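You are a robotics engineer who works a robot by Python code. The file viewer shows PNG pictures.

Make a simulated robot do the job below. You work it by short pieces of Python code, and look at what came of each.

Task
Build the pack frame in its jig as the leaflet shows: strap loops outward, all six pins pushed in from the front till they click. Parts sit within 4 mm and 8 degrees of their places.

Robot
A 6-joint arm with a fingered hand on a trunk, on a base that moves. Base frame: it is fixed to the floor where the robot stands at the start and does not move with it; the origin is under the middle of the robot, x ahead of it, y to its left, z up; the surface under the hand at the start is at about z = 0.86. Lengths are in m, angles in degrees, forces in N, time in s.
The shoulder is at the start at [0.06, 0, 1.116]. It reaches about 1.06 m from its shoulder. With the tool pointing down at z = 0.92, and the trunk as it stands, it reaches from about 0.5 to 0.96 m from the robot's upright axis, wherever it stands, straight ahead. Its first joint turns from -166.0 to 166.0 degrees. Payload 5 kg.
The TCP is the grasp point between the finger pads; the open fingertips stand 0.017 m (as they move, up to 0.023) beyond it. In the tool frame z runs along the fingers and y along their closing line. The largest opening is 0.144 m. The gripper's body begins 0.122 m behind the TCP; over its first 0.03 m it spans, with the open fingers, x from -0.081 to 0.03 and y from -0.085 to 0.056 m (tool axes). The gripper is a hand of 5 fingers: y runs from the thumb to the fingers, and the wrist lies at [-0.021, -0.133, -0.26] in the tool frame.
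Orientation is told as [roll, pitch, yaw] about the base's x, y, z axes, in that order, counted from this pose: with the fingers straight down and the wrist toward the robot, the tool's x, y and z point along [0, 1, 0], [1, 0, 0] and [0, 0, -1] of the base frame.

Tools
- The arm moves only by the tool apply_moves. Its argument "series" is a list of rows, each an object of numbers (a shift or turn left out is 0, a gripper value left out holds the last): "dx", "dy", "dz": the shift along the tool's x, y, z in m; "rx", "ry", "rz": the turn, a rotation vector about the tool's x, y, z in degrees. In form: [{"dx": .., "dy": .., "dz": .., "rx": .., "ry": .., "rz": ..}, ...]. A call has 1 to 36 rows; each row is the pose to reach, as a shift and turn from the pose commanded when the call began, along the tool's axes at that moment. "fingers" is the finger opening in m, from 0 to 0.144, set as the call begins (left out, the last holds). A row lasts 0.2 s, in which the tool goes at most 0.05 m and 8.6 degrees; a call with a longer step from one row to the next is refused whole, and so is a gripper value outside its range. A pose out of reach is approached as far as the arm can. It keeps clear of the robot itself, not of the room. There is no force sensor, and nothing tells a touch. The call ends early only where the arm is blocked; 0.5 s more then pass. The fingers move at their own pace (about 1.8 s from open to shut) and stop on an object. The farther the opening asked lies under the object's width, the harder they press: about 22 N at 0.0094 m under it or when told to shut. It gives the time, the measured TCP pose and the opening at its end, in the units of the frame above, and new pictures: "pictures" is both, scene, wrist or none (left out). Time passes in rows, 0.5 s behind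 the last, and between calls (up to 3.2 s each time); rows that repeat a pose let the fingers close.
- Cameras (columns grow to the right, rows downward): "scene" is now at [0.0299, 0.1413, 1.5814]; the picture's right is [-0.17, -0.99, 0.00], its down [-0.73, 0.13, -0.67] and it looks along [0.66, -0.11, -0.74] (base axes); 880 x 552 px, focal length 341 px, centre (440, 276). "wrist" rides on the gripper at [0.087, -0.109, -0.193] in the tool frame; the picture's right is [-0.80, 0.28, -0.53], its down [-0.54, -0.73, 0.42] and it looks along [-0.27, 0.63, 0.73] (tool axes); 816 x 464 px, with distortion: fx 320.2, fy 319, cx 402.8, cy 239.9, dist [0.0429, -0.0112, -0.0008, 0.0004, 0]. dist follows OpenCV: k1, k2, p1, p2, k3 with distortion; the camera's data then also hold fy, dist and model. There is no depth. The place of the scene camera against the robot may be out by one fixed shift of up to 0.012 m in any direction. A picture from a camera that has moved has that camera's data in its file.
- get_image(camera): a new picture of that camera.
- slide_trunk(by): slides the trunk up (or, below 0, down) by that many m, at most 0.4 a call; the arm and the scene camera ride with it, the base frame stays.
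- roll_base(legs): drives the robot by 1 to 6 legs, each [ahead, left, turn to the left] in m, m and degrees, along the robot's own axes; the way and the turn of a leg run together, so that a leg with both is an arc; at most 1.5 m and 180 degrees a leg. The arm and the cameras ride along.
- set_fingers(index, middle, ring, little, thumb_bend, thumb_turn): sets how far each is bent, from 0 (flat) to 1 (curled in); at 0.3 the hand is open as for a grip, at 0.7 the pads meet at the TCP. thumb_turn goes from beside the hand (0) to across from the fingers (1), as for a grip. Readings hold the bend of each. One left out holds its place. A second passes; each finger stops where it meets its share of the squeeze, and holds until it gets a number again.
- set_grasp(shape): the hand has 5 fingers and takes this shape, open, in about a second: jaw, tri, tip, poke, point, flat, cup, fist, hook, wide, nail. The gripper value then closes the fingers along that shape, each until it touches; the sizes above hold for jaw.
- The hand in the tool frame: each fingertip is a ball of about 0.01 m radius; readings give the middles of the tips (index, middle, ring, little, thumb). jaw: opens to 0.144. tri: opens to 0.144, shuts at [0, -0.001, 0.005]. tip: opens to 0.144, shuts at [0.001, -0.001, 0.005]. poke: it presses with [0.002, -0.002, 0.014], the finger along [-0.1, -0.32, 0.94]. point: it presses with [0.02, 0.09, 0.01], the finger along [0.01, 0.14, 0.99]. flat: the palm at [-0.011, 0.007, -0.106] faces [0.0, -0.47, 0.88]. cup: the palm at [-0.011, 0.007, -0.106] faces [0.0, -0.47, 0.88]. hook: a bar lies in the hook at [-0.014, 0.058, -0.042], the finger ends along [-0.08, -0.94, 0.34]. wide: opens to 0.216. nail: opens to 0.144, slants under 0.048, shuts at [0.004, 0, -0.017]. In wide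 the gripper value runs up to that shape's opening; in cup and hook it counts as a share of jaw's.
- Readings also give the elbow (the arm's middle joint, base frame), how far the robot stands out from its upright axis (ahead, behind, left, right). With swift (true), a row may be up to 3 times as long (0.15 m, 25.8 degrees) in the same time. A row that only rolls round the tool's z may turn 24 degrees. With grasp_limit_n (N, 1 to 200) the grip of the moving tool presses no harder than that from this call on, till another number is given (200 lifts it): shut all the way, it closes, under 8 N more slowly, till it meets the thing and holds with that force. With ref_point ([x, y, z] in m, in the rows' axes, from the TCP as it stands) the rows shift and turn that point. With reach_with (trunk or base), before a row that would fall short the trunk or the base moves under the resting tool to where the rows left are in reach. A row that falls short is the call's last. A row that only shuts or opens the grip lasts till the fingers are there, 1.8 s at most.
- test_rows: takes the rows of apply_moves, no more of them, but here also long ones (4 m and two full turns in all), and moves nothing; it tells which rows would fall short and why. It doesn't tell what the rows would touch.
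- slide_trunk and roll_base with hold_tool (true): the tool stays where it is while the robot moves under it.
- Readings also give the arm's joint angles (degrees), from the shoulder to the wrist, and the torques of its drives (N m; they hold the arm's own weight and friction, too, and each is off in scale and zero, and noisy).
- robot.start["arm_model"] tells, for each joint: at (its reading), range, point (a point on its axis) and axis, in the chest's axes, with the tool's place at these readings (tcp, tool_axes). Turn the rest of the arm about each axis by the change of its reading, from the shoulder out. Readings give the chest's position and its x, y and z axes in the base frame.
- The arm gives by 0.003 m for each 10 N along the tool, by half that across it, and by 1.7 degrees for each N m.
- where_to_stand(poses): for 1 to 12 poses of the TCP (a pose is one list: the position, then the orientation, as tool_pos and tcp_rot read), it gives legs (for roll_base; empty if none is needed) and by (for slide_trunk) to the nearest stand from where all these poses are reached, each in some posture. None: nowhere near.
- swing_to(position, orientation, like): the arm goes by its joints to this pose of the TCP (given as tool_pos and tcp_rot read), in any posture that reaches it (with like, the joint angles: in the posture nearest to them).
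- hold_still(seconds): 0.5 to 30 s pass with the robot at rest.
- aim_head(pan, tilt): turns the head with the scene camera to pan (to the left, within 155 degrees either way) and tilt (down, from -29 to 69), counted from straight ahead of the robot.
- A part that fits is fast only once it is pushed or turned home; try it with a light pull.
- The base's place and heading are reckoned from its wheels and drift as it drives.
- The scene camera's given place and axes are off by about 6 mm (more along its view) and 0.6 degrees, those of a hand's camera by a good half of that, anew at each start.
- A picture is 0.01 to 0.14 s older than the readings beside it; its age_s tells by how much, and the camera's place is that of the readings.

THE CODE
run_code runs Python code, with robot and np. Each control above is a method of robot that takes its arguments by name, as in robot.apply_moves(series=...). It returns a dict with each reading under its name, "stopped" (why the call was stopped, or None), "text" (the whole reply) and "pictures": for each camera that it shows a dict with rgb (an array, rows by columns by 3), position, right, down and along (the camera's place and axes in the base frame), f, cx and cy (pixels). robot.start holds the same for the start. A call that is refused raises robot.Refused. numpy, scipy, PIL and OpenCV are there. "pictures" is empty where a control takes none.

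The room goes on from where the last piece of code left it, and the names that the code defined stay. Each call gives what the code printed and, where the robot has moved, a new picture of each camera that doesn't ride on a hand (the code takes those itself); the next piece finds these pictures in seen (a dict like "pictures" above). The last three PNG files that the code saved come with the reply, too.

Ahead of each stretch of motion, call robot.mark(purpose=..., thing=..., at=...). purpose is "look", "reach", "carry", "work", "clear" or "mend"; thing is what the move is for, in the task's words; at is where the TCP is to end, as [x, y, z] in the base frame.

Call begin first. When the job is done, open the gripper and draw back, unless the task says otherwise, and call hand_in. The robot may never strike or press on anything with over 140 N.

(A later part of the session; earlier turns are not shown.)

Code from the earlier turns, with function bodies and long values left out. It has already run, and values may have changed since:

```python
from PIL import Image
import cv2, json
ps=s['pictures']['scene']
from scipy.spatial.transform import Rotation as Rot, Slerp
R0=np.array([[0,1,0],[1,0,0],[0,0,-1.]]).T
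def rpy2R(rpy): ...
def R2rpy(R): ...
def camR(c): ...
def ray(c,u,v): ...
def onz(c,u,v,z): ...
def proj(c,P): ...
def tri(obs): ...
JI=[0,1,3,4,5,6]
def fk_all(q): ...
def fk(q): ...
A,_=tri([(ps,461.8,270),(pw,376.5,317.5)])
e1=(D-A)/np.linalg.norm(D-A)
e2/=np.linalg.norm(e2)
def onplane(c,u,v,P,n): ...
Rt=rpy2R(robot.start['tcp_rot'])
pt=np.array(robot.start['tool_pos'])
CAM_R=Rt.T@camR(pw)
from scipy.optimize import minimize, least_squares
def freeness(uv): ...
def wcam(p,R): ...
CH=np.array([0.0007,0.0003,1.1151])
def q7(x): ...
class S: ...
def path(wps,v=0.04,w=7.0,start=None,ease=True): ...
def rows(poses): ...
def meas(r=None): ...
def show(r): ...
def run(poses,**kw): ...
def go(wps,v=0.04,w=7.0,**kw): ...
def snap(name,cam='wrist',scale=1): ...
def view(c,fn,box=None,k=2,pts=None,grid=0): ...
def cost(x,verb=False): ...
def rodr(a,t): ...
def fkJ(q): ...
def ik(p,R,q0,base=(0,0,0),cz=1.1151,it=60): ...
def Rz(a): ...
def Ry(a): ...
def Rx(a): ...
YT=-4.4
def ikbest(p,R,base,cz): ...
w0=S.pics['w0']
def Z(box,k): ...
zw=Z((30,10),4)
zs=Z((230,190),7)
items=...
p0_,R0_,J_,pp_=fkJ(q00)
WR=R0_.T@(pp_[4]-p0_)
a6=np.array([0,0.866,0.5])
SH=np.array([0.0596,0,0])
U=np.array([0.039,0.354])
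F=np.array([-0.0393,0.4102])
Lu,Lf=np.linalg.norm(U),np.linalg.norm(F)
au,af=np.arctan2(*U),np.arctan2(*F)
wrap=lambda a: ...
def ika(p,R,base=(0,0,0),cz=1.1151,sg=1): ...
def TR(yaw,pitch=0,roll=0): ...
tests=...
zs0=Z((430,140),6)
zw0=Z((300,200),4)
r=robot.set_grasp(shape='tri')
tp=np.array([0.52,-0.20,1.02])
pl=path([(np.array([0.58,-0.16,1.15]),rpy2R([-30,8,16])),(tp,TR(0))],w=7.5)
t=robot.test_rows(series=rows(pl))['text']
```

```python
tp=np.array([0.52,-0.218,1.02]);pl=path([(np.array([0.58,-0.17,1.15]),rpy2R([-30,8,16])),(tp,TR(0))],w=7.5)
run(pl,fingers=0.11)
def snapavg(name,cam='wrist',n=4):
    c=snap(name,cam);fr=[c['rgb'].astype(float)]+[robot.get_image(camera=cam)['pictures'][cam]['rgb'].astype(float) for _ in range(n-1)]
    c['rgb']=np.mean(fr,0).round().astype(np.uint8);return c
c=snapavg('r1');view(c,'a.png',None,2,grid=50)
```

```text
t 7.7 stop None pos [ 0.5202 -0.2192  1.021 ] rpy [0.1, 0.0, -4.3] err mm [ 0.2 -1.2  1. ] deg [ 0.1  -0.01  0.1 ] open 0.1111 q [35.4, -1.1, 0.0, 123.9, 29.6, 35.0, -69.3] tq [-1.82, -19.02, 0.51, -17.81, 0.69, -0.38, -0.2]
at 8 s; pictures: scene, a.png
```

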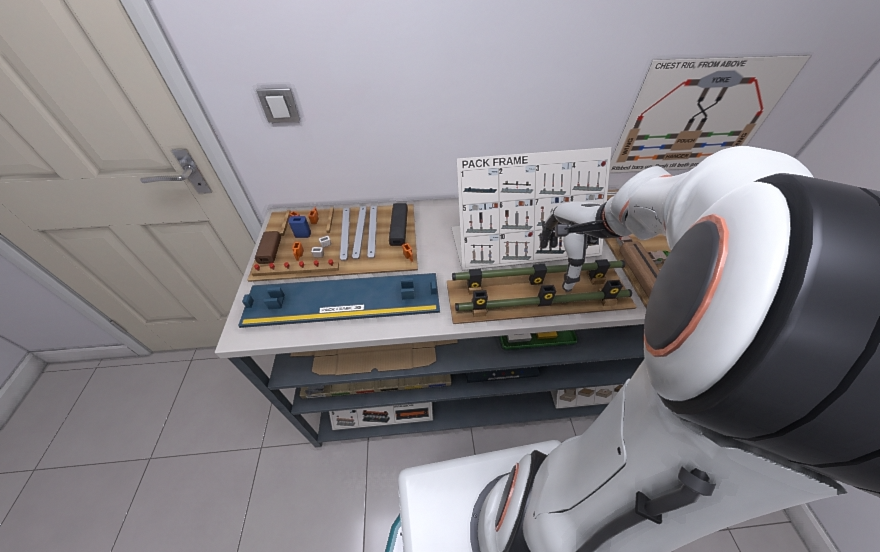

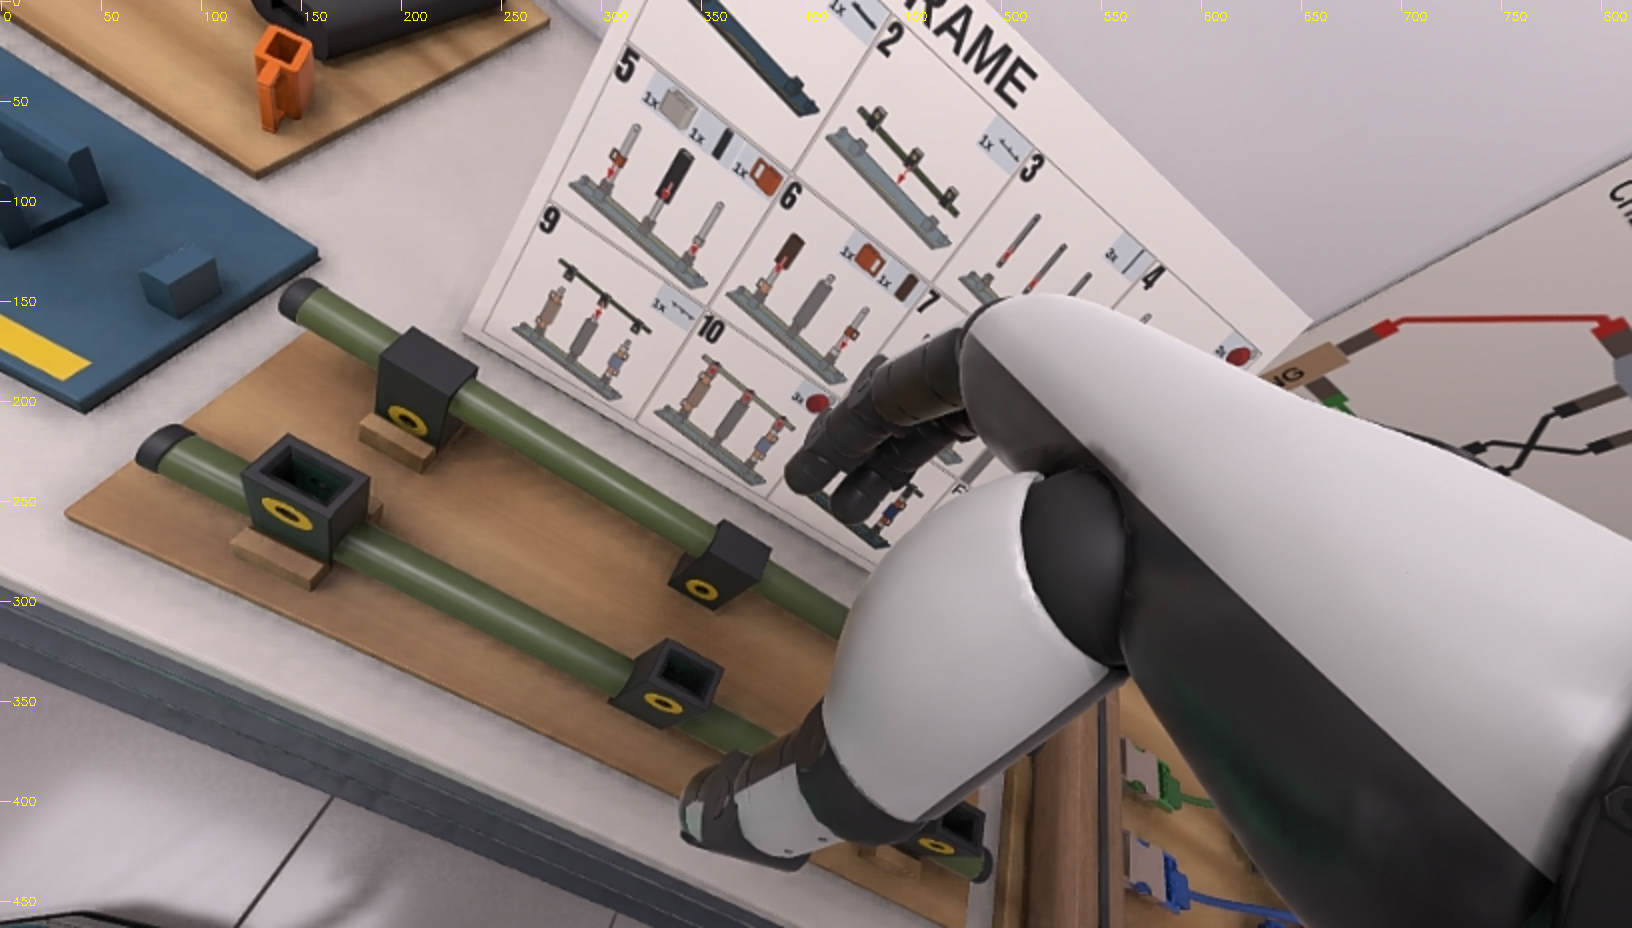

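```python
def gam(c,g=0.6): return (255*(np.asarray(c['rgb'] if isinstance(c,dict) else c)/255.)**g).astype(np.uint8)
def mosaic(fn,items,k=6,g=0.65,cols=3):
    ims=[]
    for it in items:
        c,box=it[:2];view(gam(c,g),'/tmp/_t.png',box,k,grid=10,pts=it[2] if len(it)>2 else None);ims.append(Image.open('/tmp/_t.png').copy())
    w=max(i.width for i in ims);h=max(i.height for i in ims);nr=-(-len(ims)//cols)
    M=Image.new('RGB',(w*min(cols,len(ims)),h*nr))
    for i,im in enumerate(ims): M.paste(im,((i%cols)*w,(i//cols)*h))
    M.save(fn)
r1=S.pics['r1']
mosaic('a.png',[(r1,(105,205,200,300)),(r1,(285,295,380,390)),(r1,(160,150,255,245)),(r1,(315,235,410,330)),(r1,(420,365,515,460)),(r1,(0,55,115,165))],k=6)
```

```text
at 8 s; pictures: _t.png
```

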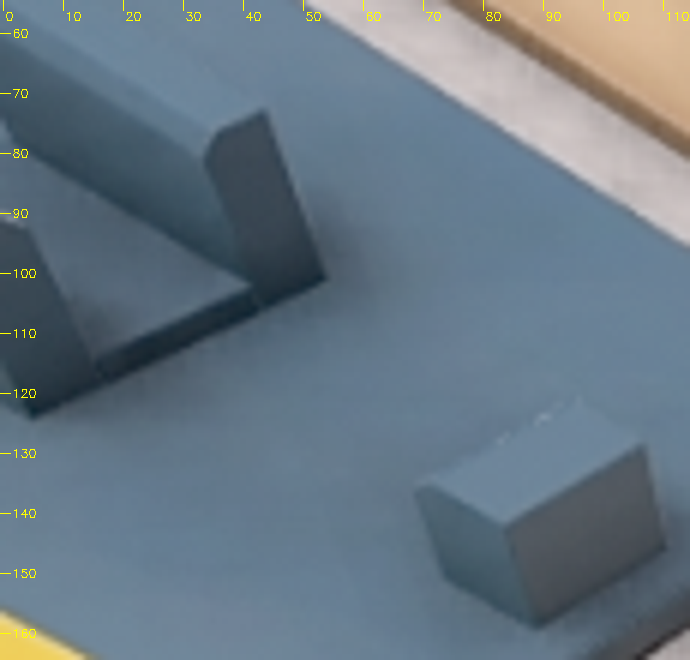

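```python
def crop(c,box=None,k=2,pts=None,grid=0,lines=None,g=1.0):
    im=Image.fromarray(gam(c,g))
    if box is None: box=(0,0)+im.size
    box=tuple(int(b) for b in box)
    im=im.crop(box);im=im.resize((int(im.width*k),int(im.height*k)),Image.BICUBIC);a=np.array(im)
    if grid:
        for u in range(-(-box[0]//grid)*grid,box[2],grid):
            X=int((u-box[0]+.5)*k);cv2.line(a,(X,0),(X,8),(255,255,0),1);cv2.putText(a,str(u),(X+2,18),0,0.4,(255,255,0),1)
        for v in range(-(-box[1]//grid)*grid,box[3],grid):
            Y=int((v-box[1]+.5)*k);cv2.line(a,(0,Y),(8,Y),(255,255,0),1);cv2.putText(a,str(v),(10,Y+4),0,0.4,(255,255,0),1)
    if pts is not None:
        for u,v in pts:
            if abs(u)<5000 and abs(v)<5000: cv2.drawMarker(a,(int((u-box[0]+.5)*k),int((v-box[1]+.5)*k)),(0,255,0),cv2.MARKER_CROSS,9,1)
    if lines is not None:
        for L in lines:
            q=np.clip((np.array(L)-box[:2]+.5)*k-.5,-1e4,1e4);cv2.polylines(a,[np.round(q*16).astype(np.int32)],False,(0,255,0),1,cv2.LINE_AA,4)
    return Image.fromarray(a)
def view(c,fn,box=None,k=2,**kw): crop(c,box,k,**kw).save(fn)
def mosaic(fn,items,k=6,g=0.65,cols=3):
    ims=[crop(it[0],it[1],k,grid=10 if k>=4 else 20,g=g,**(it[2] if len(it)>2 else {})) for it in items]
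    w=max(i.width for i in ims);h=max(i.height for i in ims);nr=-(-len(ims)//cols)
    M=Image.new('RGB',(w*min(cols,len(ims)),h*nr))
    for i,im in enumerate(ims): M.paste(im,((i%cols)*w,(i//cols)*h))
    M.save(fn)
mosaic('a.png',[(r1,(105,205,200,300)),(r1,(285,295,380,390)),(r1,(160,150,255,245)),(r1,(315,235,410,330)),(r1,(420,365,515,460)),(w0,(330,390,425,464))],k=6)
```

```text
at 8 s; pictures: a.png
```

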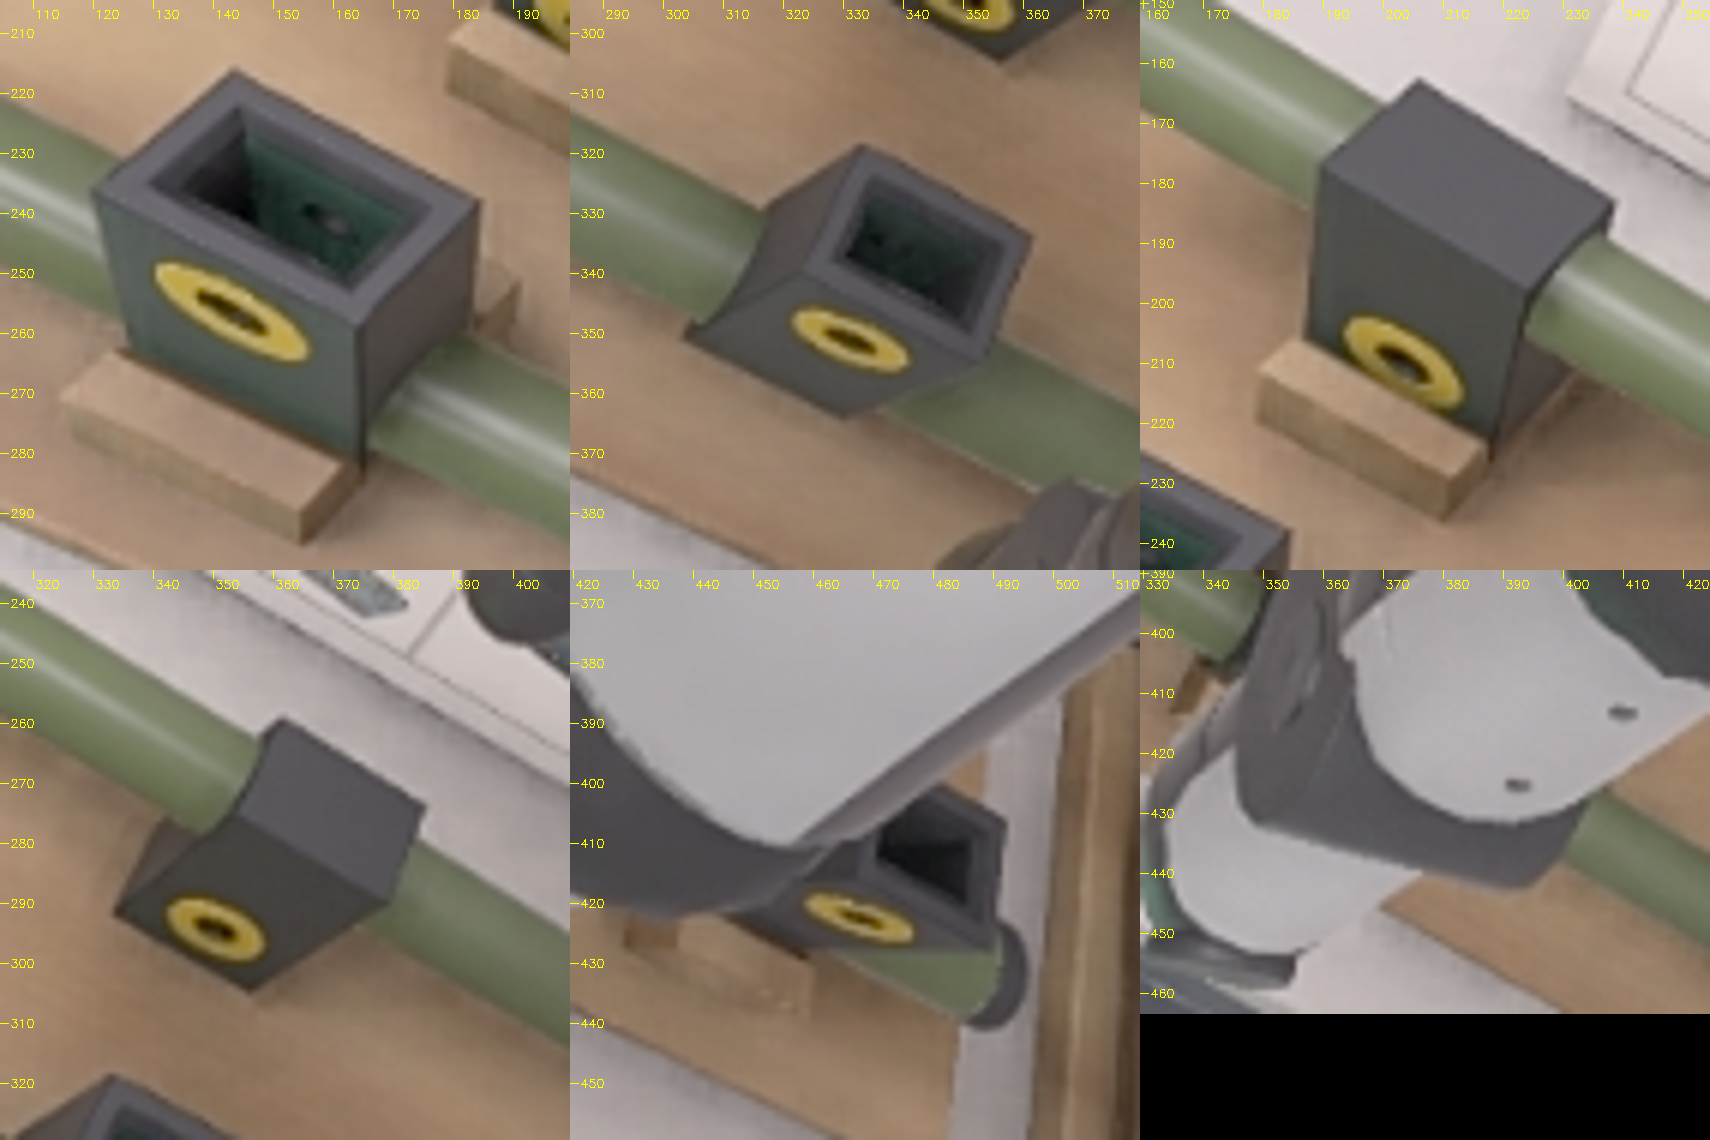

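```python
for k in ('w0','leaf','r1'):
    c=S.pics[k];print(k,c['tR'].T@(c['position']-c['tp']),Rot.from_matrix(CAM_R.T@c['tR'].T@camR(c)).as_rotvec(degrees=True))
def planeimg(c,O,ex,ey,w,h,res):
    gx,gy=np.meshgrid(np.arange(int(w/res))*res,np.arange(int(h/res))*res)
    P=O+gx.reshape(-1,1)*ex+gy.reshape(-1,1)*ey
    uv=proj(c,P).reshape(gx.shape+(2,)).astype(np.float32)
    return cv2.remap(c['rgb'],uv[...,0],uv[...,1],cv2.INTER_CUBIC)
O=A+e2*0.32-e1*0.02
ims=[planeimg(S.pics[k],O,e1,-e2,0.45,0.34,0.001) for k in ('leaf','r1','w0')]
s2=snapavg('s2','scene');ims.append(planeimg(s2,O,e1,-e2,0.45,0.34,0.001))
Image.fromarray(np.vstack([np.hstack(ims[:2]),np.hstack(ims[2:])])).save('a.png')
```

```text
w0 [ 0.0865 -0.1088 -0.1911] [ 0. -0. -0.]
leaf [ 0.0868 -0.1107 -0.1942] [ 0.0383 -0.1136  0.1087]
r1 [ 0.0877 -0.1104 -0.193 ] [ 0.0579 -0.014   0.0654]
at 8 s; pictures: a.png
```

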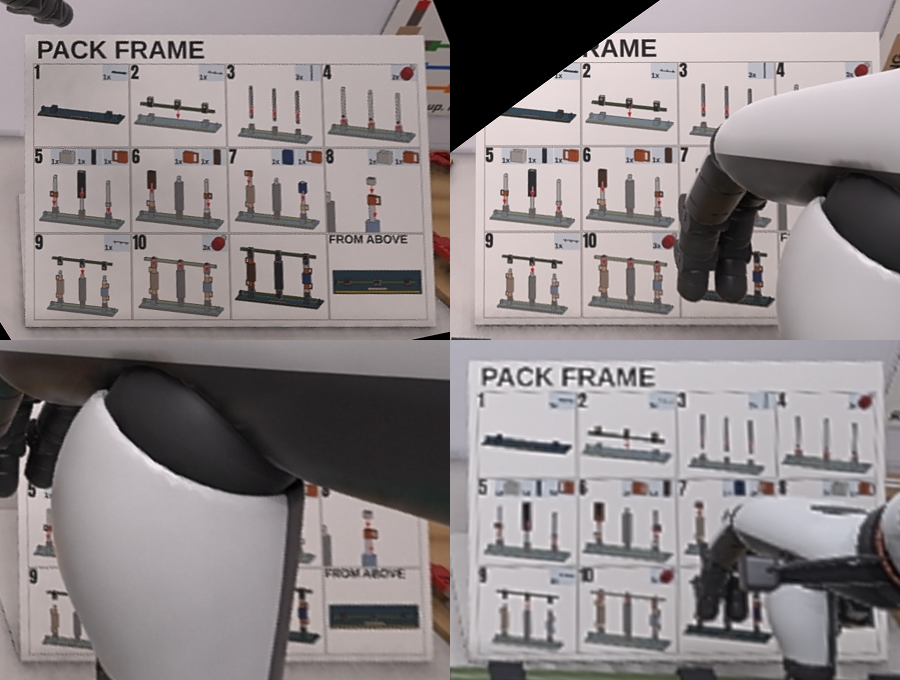

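```python
for k in ('w0','leaf','r1'):
    c=S.pics[k];print(k,c['cR'].T@(c['position']-c['cp']),Rot.from_matrix(CAM_R.T@c['cR'].T@camR(c)).as_rotvec(degrees=True),'tool from cam - cmd',c['position']-camR(c)@CAM_R.T@[0.087,-0.109,-0.193]-c['cp'])
for k in ('s0','s1','s2'): print(S.pics[k]['position'],S.pics[k]['along'],S.pics[k]['right'])
for l in [robot.start]+S.log: print(l['chest position'],l['robot x, y, heading'],l['chest axes'][0],fkJ(np.array(l['joint angles']))[0]+CH-l['tool_pos'])
```

```text
w0 [ 0.0862 -0.1088 -0.1913] [ 0.0283 -0.0726  0.0627] tool from cam - cmd [ 0.0002 -0.0005 -0.0019]
leaf [ 0.0864 -0.1126 -0.1965] [ 0.1351 -0.1218  0.0059] tool from cam - cmd [-0.0041  0.0007  0.0023]
r1 [ 0.086  -0.1102 -0.1942] [ 0.1397 -0.1289  0.055 ] tool from cam - cmd [-0.0009 -0.0002  0.001 ]
[0.0299 0.1413 1.5814] [ 0.6574 -0.1132 -0.745 ] [-0.169  -0.9856  0.0006]
[0.0303 0.1411 1.5815] [ 0.6572 -0.1131 -0.7452] [-0.169  -0.9856  0.0005]
[0.0301 0.1403 1.5815] [ 0.6573 -0.1127 -0.7452] [-0.169  -0.9856  0.    ]
[0.0007, 0.0003, 1.1151] [-0.0005, -0.0007, 0.2] [1.0, 0.0, -0.0004] [-0.0003 -0.0006 -0.0002]
[0.001, 0.0001, 1.1151] [-0.0005, -0.0007, 0.2] [1.0, 0.0, -0.0006] [-0.0003 -0.0005  0.0013]
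[0.0014, 0.0004, 1.1158] [-0.0005, -0.0007, 0.2] [1.0, 0.0, -0.0005] [-0.0006  0.0003 -0.0007]
at 8 s; pictures: none, as the robot has not moved
```

```python
def gray(a): return cv2.cvtColor(a,cv2.COLOR_RGB2GRAY).astype(np.float32)
def planematch(keys,O,ex,ey,w,h,res=0.001,half=12,sr=14,thr=0.85,nf=120,blur={},cams=None):
    cams=cams or {k:S.pics[k] for k in keys}
    ims={k:gray(planeimg(cams[k],O,ex,ey,w,h,res)) for k in keys};ref=keys[0]
    fs=cv2.goodFeaturesToTrack(ims[ref],nf,0.03,14,blockSize=7).reshape(-1,2).astype(int);tracks=[]
    for x,y in fs:
        m=half+sr+1
        if x<m or y<m or x>=ims[ref].shape[1]-m or y>=ims[ref].shape[0]-m: continue
        tr={ref:proj(cams[ref],O+ex*x*res+ey*y*res)[0]}
        for k in keys[1:]:
            T=(cv2.GaussianBlur(ims[ref],(0,0),blur[k]) if k in blur else ims[ref])[y-half:y+half+1,x-half:x+half+1]
            sc=cv2.matchTemplate(ims[k][y-half-sr:y+half+sr+1,x-half-sr:x+half+sr+1],T,cv2.TM_CCOEFF_NORMED)
            j,i=np.unravel_index(sc.argmax(),sc.shape)
            if sc[j,i]<thr or min(i,j)==0 or max(i,j)==2*sr: continue
            g=np.array([sc[j,i+1]-sc[j,i-1],sc[j+1,i]-sc[j-1,i]])/2
            Hxy=(sc[j+1,i+1]-sc[j+1,i-1]-sc[j-1,i+1]+sc[j-1,i-1])/4
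            Hh=np.array([[sc[j,i+1]-2*sc[j,i]+sc[j,i-1],Hxy],[Hxy,sc[j+1,i]-2*sc[j,i]+sc[j-1,i]]])
            ev=np.linalg.eigvalsh(Hh)
            if ev[1]>-0.004 or ev[1]/ev[0]<0.12: continue
            d=-np.linalg.solve(Hh,g)
            tr[k]=proj(cams[k],O+ex*(x+i-sr+d[0])*res+ey*(y+j-sr+d[1])*res)[0]
        if len(tr)>1: tracks.append(tr)
    return tracks
TK=planematch(['leaf','r1','w0','s2'],O,e1,-e2,0.45,0.34,blur={'s2':1.2,'w0':0.6},sr=16)
print(len(TK),{k:sum(k in t for t in TK) for k in ('r1','w0','s2')})
mosaic('a.png',[(w0,(255,255,350,375)),(w0,(295,305,390,425)),(w0,(450,390,545,464)),(r1,(10,120,170,270)),(S.pics['leaf'],(0,0,140,70))],k=4)
view(gam(s2,0.7),'b.png',(430,245,650,330),8,grid=10)
```

```text
103 {'r1': 63, 'w0': 21, 's2': 87}
at 8 s; pictures: a.png, b.png
```

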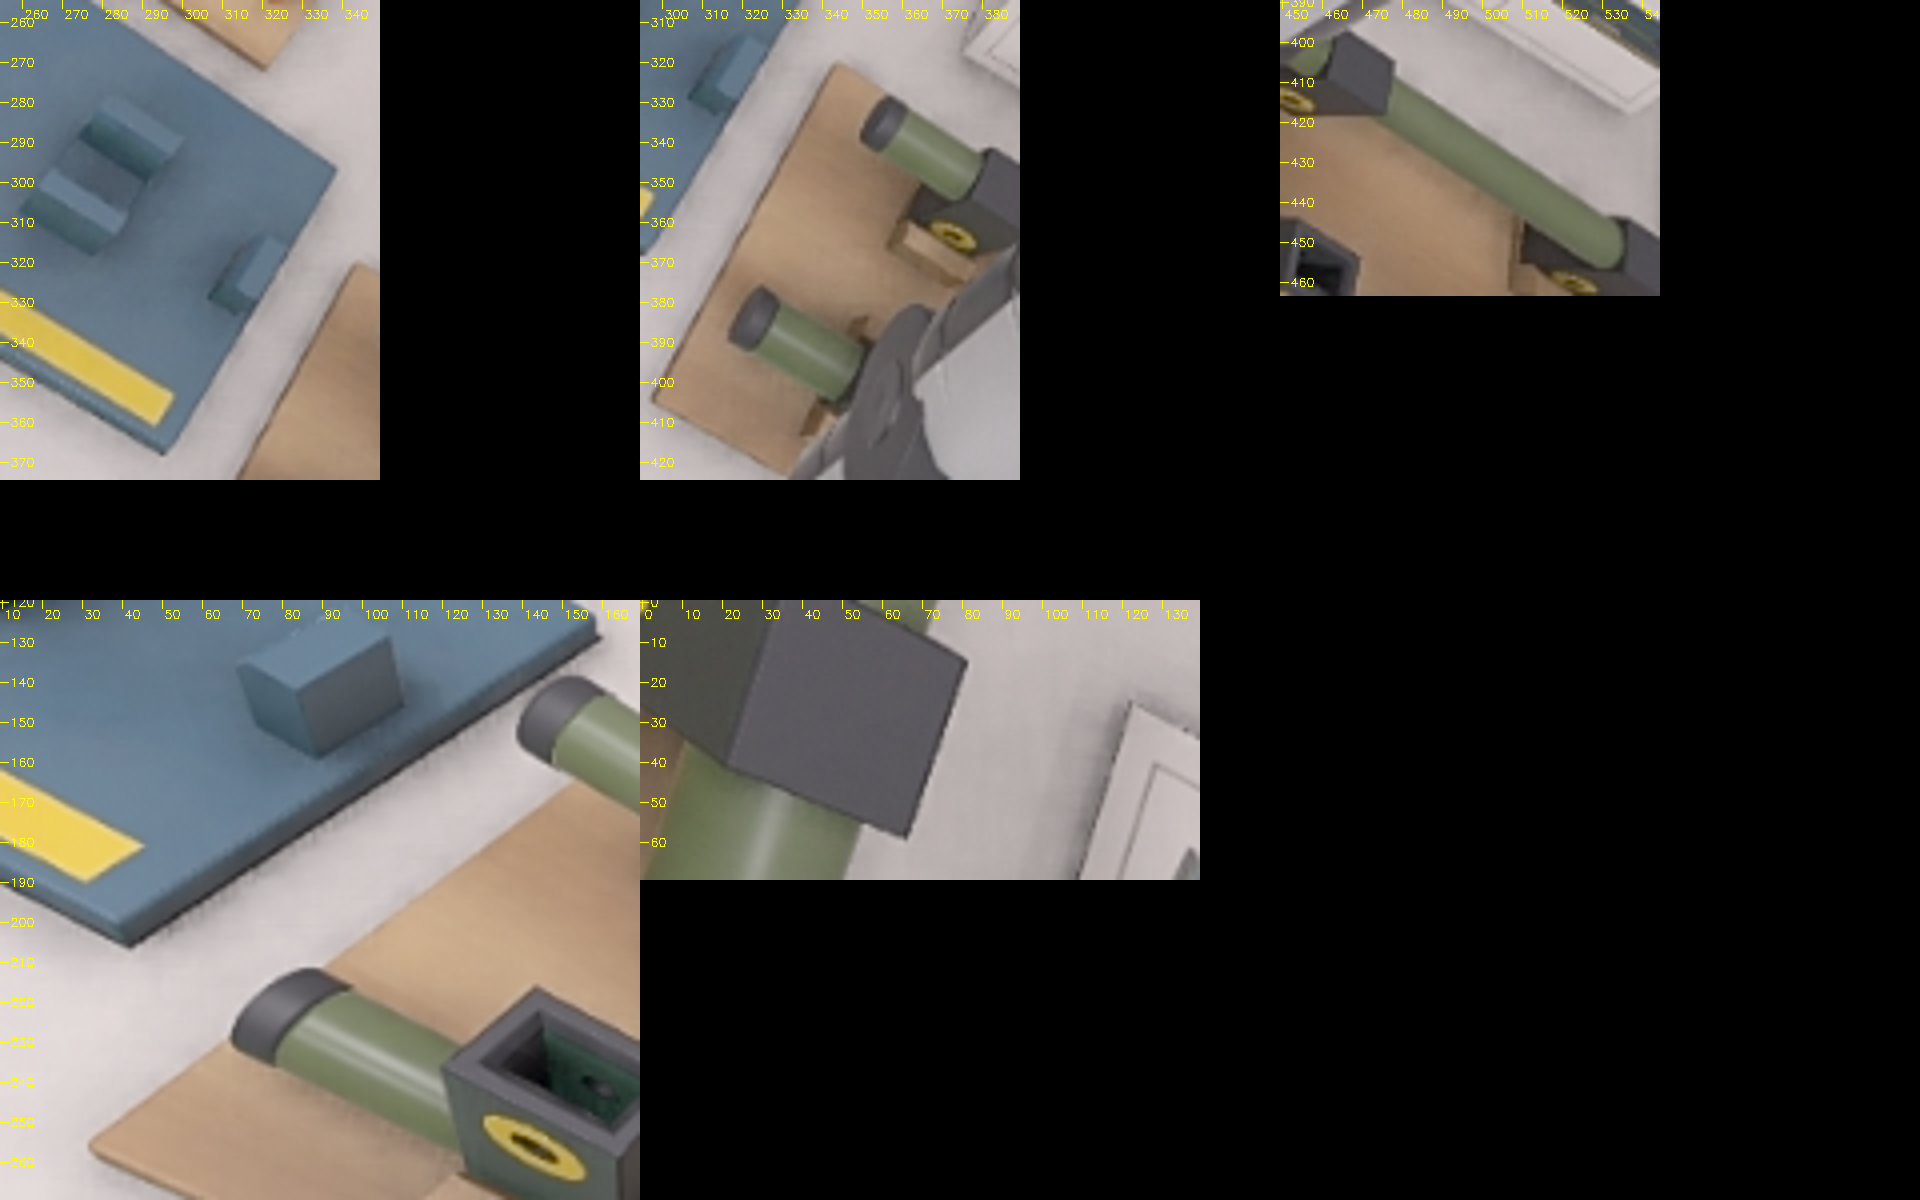

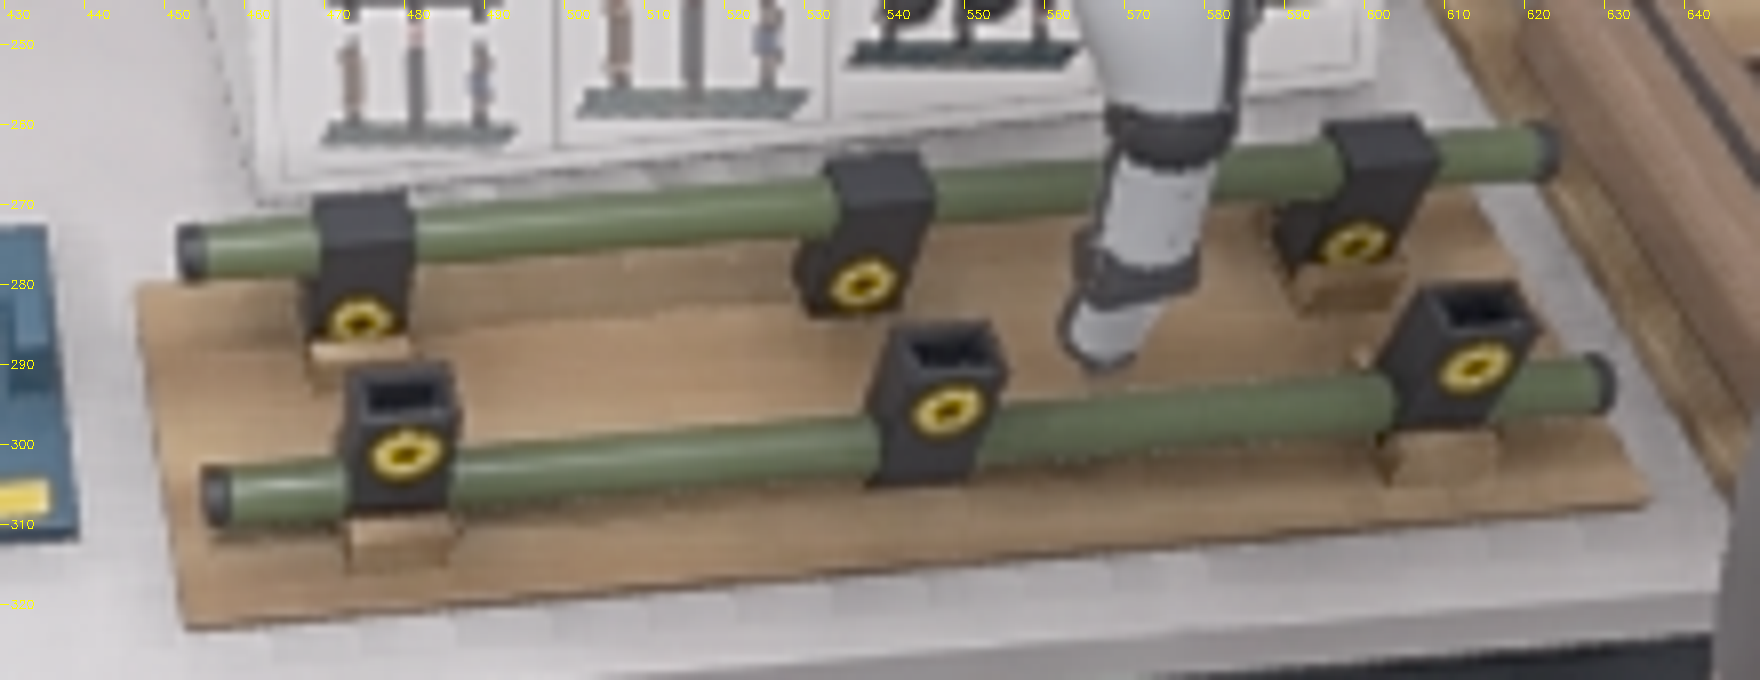

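```python
def M_(box,k,o=(0,0)): return lambda x,y:np.array([box[0]+(x-o[0])/k-.5,box[1]+(y-o[1])/k-.5])
t1=M_((105,205),6);t2=M_((285,295),6,(570,0));t3=M_((160,150),6,(1140,0));t4=M_((315,235),6,(0,570));t5=M_((420,365),6,(570,570))
ss=M_((430,245),8);wa=M_((255,255),4);wb=M_((295,305),4,(640,0));wc=M_((450,390),4,(1280,0));ra=M_((10,120),4,(0,600));la=M_((0,0),4,(640,600));s7=M_((230,190),7);w4=M_((30,10),4)
MAN={'ringLL':{'r1':t1(231,312),'s2':ss(405,454)},'ringLM':{'r1':t2(850,340),'s2':ss(947,410)},'ringLR':{'r1':t5(859,917),'s2':ss(1475,366)},
'ringUL':{'r1':t3(1403,362),'s2':ss(361,323),'w0':wb(953,236)},'ringUM':{'r1':t4(215,930),'s2':ss(863,283),'w0':wc(1295,101)},'ringUR':{'s2':ss(1357,243),'w0':wc(1577,283)},
'UL_bl':{'r1':t3(1419,77),'leaf':la(968,662)},'UL_br':{'r1':t3(1615,203),'leaf':la(906,840)},'UL_fr':{'r1':t3(1526,292),'leaf':la(725,765)},
'UM_br':{'r1':t4(427,804),'w0':wc(1395,61)},'UM_fr':{'r1':t4(389,903),'w0':wc(1385,114)},
'strBR':{'r1':ra(145,846),'w0':wa(174,397),'s1':s7(1441,803)},'strFR':{'r1':ra(87,883),'w0':wa(157,425),'s1':s7(1444,833)},
'trayBR':{'w0':w4(1427,665),'leaf':np.array([1057/3-.5,211/3-.5]),'r1':np.array([549/2-.5,18/2-.5]),'s1':s7(1284,99)},
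}
for k,(a,b,z) in items.items():
    if k.startswith('stay') or k in('whiteA','whiteB','blue','orA','orC'): MAN[k]={'w0':w4(*a),'s1':s7(*b)}
def corr(c,x):
    M=camR(c);d=dict(c);d['position']=c['position']+M@x[:3];M=M@Rot.from_rotvec(x[3:6]).as_matrix();d.update(right=M[:,0],down=M[:,1],along=M[:,2]);return d
def BA(tracks,sp=0.0005,sr=0.0008,verb=True):
    keys=sorted({k for t in tracks for k in t});wk=[k for k in keys if 'dist' in S.pics[k]]
    P0=np.array([tri([(S.pics[k],*uv) for k,uv in t.items()])[0] for t in tracks])
    idx={k:([i for i,t in enumerate(tracks) if k in t],np.array([t[k] for t in tracks if k in t])) for k in keys}
    nc=12+6*len(wk)
    def cams(x): return {k:(corr(S.pics[k],x[:6]+x[12+6*wk.index(k):18+6*wk.index(k)]) if k in wk else corr(S.pics[k],x[6:12])) for k in keys}
    sig=np.r_[[0.003]*3,[0.005]*3,[0.009]*3,[0.01]*3,([sp]*3+[sr]*3)*len(wk)]
    def f(x):
        cs=cams(x);P=x[nc:].reshape(-1,3)
        return np.concatenate([((proj(cs[k],P[idx[k][0]])-idx[k][1])/0.3).ravel() for k in keys]+[x[:nc]/sig])
    r=least_squares(f,np.r_[np.zeros(nc),P0.ravel()],loss='soft_l1',x_scale=0.001,max_nfev=40)
    x=r.x;cs=cams(x);P=x[nc:].reshape(-1,3);cov=np.linalg.inv(r.jac.T@r.jac)
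    if verb:
        print('wrist',x[:3]*1e3,np.degrees(x[3:6]),'+-',np.sqrt(np.diag(cov))[:3]*1e3,np.degrees(np.sqrt(np.diag(cov))[3:6]));print('scene',x[6:9]*1e3,np.degrees(x[9:12]))
        for k in keys: print(k,len(idx[k][0]),'rms',np.sqrt(np.mean((proj(cs[k],P[idx[k][0]])-idx[k][1])**2)).round(2),*((x[12+6*wk.index(k):15+6*wk.index(k)]*1e3,np.degrees(x[15+6*wk.index(k):18+6*wk.index(k)])) if k in wk else ()))
    return x[:12],cs,P
X,cs,P=BA(list(MAN.values())+TK)
for k,p in zip(MAN,P): print(k,p)
```

```text
wrist [ 3.6688 -0.3281 -0.6635] [-0.3625 -0.2148  0.0015] +- [0.7818 1.4293 2.7737] [0.0855 0.0837 0.1334]
scene [  1.9825 -10.0806  10.2319] [-0.862   0.3008 -0.0544]
leaf 107 rms 0.06 [-0.0071 -0.1697  0.2432] [-0.      0.0216 -0.0992]
r1 76 rms 0.06 [ 0.079   0.0273 -0.1034] [ 0.0087 -0.0133  0.0208]
s1 14 rms 0.15
s2 93 rms 0.07
w0 40 rms 0.1 [-0.0065  0.1285 -0.1407] [-0.015  -0.0115  0.0261]
ringLL [ 0.5142 -0.0477  0.9179]
ringLM [ 0.5019 -0.2158  0.9186]
ringLR [ 0.4896 -0.3834  0.9199]
ringUL [ 0.5854 -0.053   0.8941]
ringUM [ 0.5722 -0.2206  0.8965]
ringUR [ 0.5613 -0.3898  0.8962]
UL_bl [ 0.6084 -0.0389  0.9343]
UL_br [ 0.6062 -0.0702  0.9337]
UL_fr [ 0.5849 -0.0684  0.9334]
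UM_br [ 0.5941 -0.2384  0.9346]
UM_fr [ 0.5736 -0.2378  0.933 ]
strBR [0.5552 0.0559 0.8725]
strFR [0.5434 0.057  0.8721]
trayBR [0.9895 0.0632 0.8661]
stay1n [0.7737 0.289  0.8786]
stay1f [0.9765 0.2829 0.88  ]
stay2n [0.7721 0.2534 0.8807]
stay2f [0.9662 0.2279 0.8879]
stay3n [0.768  0.2105 0.8816]
stay3f [0.9741 0.1947 0.8788]
whiteA [0.7934 0.3625 0.8912]
whiteB [0.8368 0.3441 0.8893]
orA [0.8121 0.4182 0.9005]
orC [0.9491 0.383  0.9029]
blue [0.8916 0.4154 0.9289]
at 8 s; pictures: none, as the robot has not moved
```

```python
XW,XS=X[:6].copy(),X[6:12].copy()
def C(k):
    c=S.pics[k] if isinstance(k,str) else k
    return corr(c,XW if 'dist' in c else XS)
MP=np.array([0.087,-0.109,-0.193])
def toolpose(c):
    c=S.pics[c] if isinstance(c,str) else c
    R=camR(c)@MR.T;u,_,vt=np.linalg.svd(R);R=u@vt;return c['position']-R@MP,R
MR=CAM_R@Rot.from_rotvec(np.radians([0.03,-0.04,0.06])).as_matrix()
# rail frame: origin = top centre of middle socket; x back, y left
obs=[('r1',(1,1,1,0),t1(235,67)),('r1',(1,1,-1,0),t1(481,201)),('r1',(1,-1,-1,0),t1(358,325)),('r1',(1,-1,1,0),t1(91,192)),
('r1',(0,1,1,0),t2(863,143)),('r1',(0,1,-1,0),t2(1032,237)),('r1',(0,-1,-1,0),t2(981,364)),('r1',(0,-1,1,0),t2(802,269)),('r1',(0,-1,1,1),t2(684,338)),('r1',(0,-1,-1,1),t2(846,419)),
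('r1',(-1,1,-1,0),t5(1007,822)),('r1',(-1,-1,-1,0),t5(996,948))]
for i,k in ((1,'ringLL'),(0,'ringLM'),(-1,'ringLR')):
    for cam,uv in MAN[k].items(): obs.append((cam,(i,-1,0,2),uv))
def railpt(x,o):
    i,a,b,h=o;return x[:3]+Rz(x[3])@np.array([a*x[5]/2,i*x[4]+b*x[6]/2,-[0,x[7],x[8]][h]])
r=least_squares(lambda x:np.concatenate([proj(C(k),railpt(x,o))[0]-uv for k,o,uv in obs]),[0.513,-0.216,0.933,-4.4,0.17,0.022,0.032,0.06,0.015],x_scale=[.001]*3+[.3]+[.001]*5)
print(r.x,np.round(r.fun,1));RL=r.x
c=C('r1')
for nm,uv in dict(chamBL=t1(243,106),chamBR=t1(433,211),chamFR=t1(352,291),chamFL=t1(149,184)).items(): print(nm,Rz(-RL[3])@(onz(c,*uv,RL[2])-railpt(RL,(1,0,0,0))))
print('end',Rz(-RL[3])@(onz(c,*ra(233,1045),RL[2]-RL[7]+0.011)-RL[:3]))
tpn,tRn=toolpose('r1');print(tpn,R2rpy(tRn),S.p)
ft=np.array(S.last['fingertips']);print(ft)
th=np.linspace(0,2*np.pi,40)
def ballline(c,P,r):
    d=P-c['position'];d/=np.linalg.norm(d);a=np.cross(d,[0,0.1,1]);a/=np.linalg.norm(a);b=np.cross(d,a)
    return proj(c,P+r*(np.outer(np.cos(th),a)+np.outer(np.sin(th),b)))
L=[ballline(c,tpn+tRn@f,0.01) for f in ft[[0,1,4]]]
mosaic('a.png',[(r1,(380,200,470,280),dict(lines=L)),(r1,(325,365,415,445),dict(lines=L))],k=7)
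```

```text
[ 0.513  -0.2171  0.935  -4.1108  0.1688  0.0214  0.0313  0.0564  0.017 ] [-0.5  0.3 -0.2 -0.  -0.1 -0.1 -0.2 -0.4  0.3 -0.   0.5 -0.1  0.4  0.4  0.2  0.6  0.  -0.1 -0.1 -0.2 -0.3 -0.4 -0.6  0.6  0.5 -0.2  0.1 -0.1  0.3 -0.1  0.1
  0.  -0.3 -0.3 -0.   0.3]
chamBL [0.0071 0.0116 0.    ]
chamBR [ 0.0065 -0.0125  0.    ]
chamFR [-0.0073 -0.0125  0.    ]
chamFL [-0.0069  0.0119  0.    ]
end [-0.0102  0.2274 -0.0454]
[ 0.519  -0.2184  1.0211] [ 0.0924 -0.0377 -4.3001] [ 0.52  -0.218  1.02 ]
[[ 0.0119  0.0647  0.0067]
 [-0.0116  0.0657  0.0053]
 [-0.0346 -0.0096 -0.0782]
 [-0.0526 -0.0122 -0.0881]
 [ 0.     -0.0659  0.0047]]
at 8 s; pictures: a.png
```

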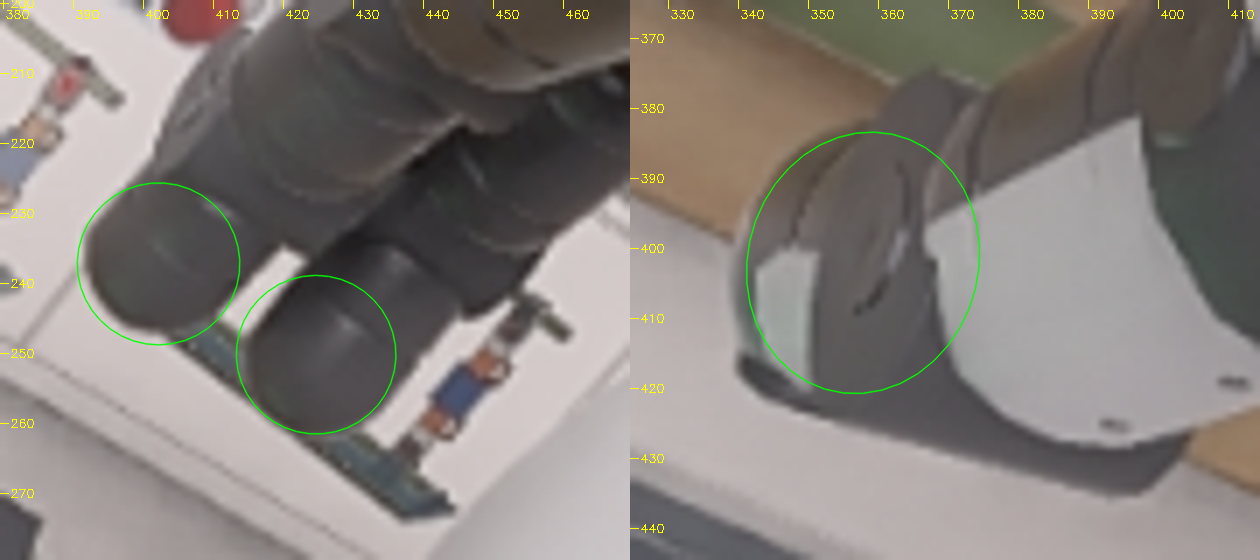

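```python
OFF=np.array([-0.001,-0.0003,0.001])   # actual - commanded here
g=np.array([RL[0],RL[1],0.917]);Rg=Rz(RL[3])@R0
robot.mark(purpose='reach',thing='lower rail',at=g.tolist())
go([(g-OFF+[0,0,0.05],Rg),(g-OFF,Rg)],v=0.022,fingers=0.045)
r=run([(S.p,S.R)],fingers=0.0);print(r['fingertips'])
c=snapavg('r2');print(toolpose('r2')[0]-g)
def box_lines(O,R,h):
    V=np.array([[a,b,c_] for a in(-1,1) for b in(-1,1) for c_ in(-1,1)])*h;E=[(i,j) for i in range(8) for j in range(i) if bin(i^j).count('1')==1]
    return [O+(np.linspace(V[i],V[j],6))@R.T for i,j in E]
def rail_lines(O,R,x=None):
    x=RL if x is None else x
    return sum([box_lines(O+R@[0,i*x[4],-x[7]/2],R,np.array([x[5],x[6],x[7]])/2) for i in(-1,0,1)],[])
view(gam(c,0.7),'a.png',None,1.6,lines=[proj(C('r2'),l) for l in rail_lines(RL[:3],Rz(RL[3]))])
```

```text
t 10.0 stop None pos [ 0.5126 -0.2196  0.9167] rpy [-0.1, -0.1, -4.2] err mm [-1.4 -2.8  0.7] deg [-0.11 -0.09 -0.09] open 0.0446 q [35.9, 8.5, 0.0, 130.1, 59.8, 23.4, -96.4] tq [-1.73, -21.21, -0.05, -13.96, 0.63, 0.76, -0.22]
t 11.5 stop None pos [ 0.5131 -0.2191  0.917 ] rpy [0.0, -0.1, -4.3] err mm [-0.9 -2.3  1. ] deg [-0.01 -0.1  -0.19] open 0.0166 q [35.9, 8.6, 0.0, 130.0, 59.9, 23.4, -96.5] tq [-1.47, -20.25, 0.21, -13.97, 0.31, 0.59, -0.4]
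[[0.0134, 0.0177, 0.0062], [-0.0134, 0.0179, 0.0052], [-0.0347, -0.0099, -0.0824], [-0.0508, -0.0109, -0.0905], [-0.0003, -0.0202, 0.0038]]
[-0.0013 -0.0007 -0.0004]
at 12 s; pictures: scene, a.png
```

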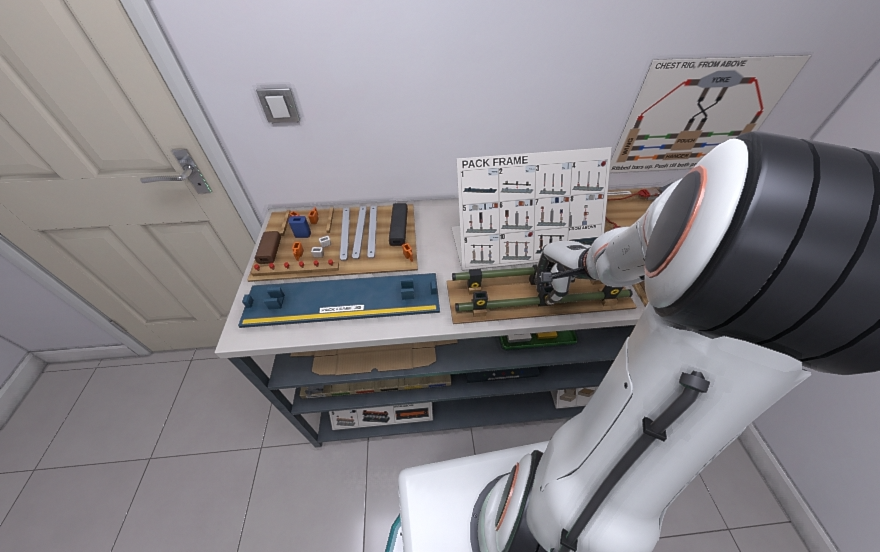

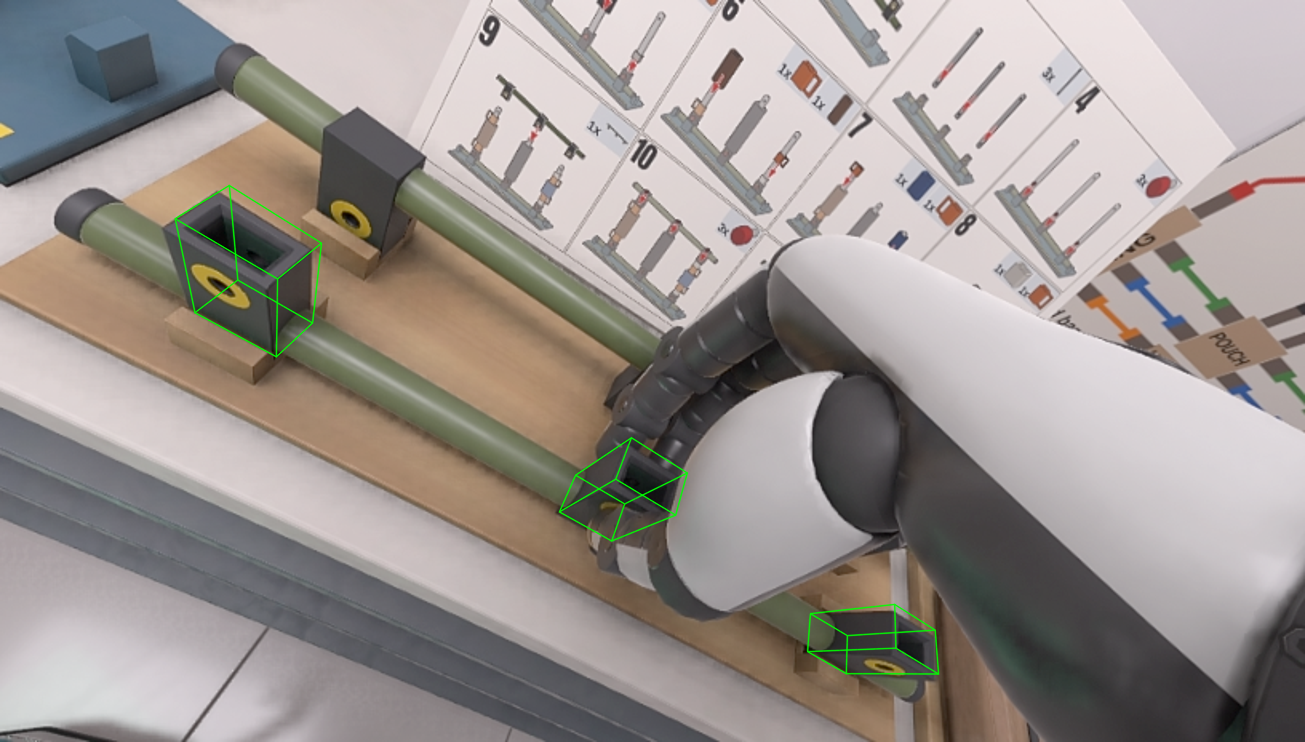

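```python
robot.mark(purpose='carry',thing='lower rail',at=[0.63,0.30,0.93])
go([(S.p+[0,0,0.03],S.R),(S.p+[-0.005,-0.03,0.10],S.R)],v=0.025)
c=snapavg('r3');print(S.last['fingertips'])
r2=S.pics['r2']
mosaic('a.png',[(r2,(90,105,220,245)),(c,(90,105,220,245)),(c,(20,90,150,200)),(r2,(495,355,605,464)),(c,(495,355,605,464)),(c,(335,255,445,365))],k=4.5)
```

```text
t 13.3 stop None pos [ 0.5088 -0.2476  1.0169] rpy [0.0, -0.1, -4.3] err mm [-0.2 -0.8  0.9] deg [-0.01 -0.1  -0.19] open 0.0164 q [39.5, 0.4, 0.0, 122.6, 31.3, 37.2, -75.3] tq [-1.74, -19.91, -0.37, -18.2, 0.92, -0.13, -0.11]
[[0.0134, 0.0177, 0.0062], [-0.0142, 0.0166, 0.0054], [-0.0363, -0.0057, -0.0928], [-0.052, -0.0084, -0.1], [-0.0003, -0.0202, 0.0038]]
at 13 s; pictures: scene, a.png
```

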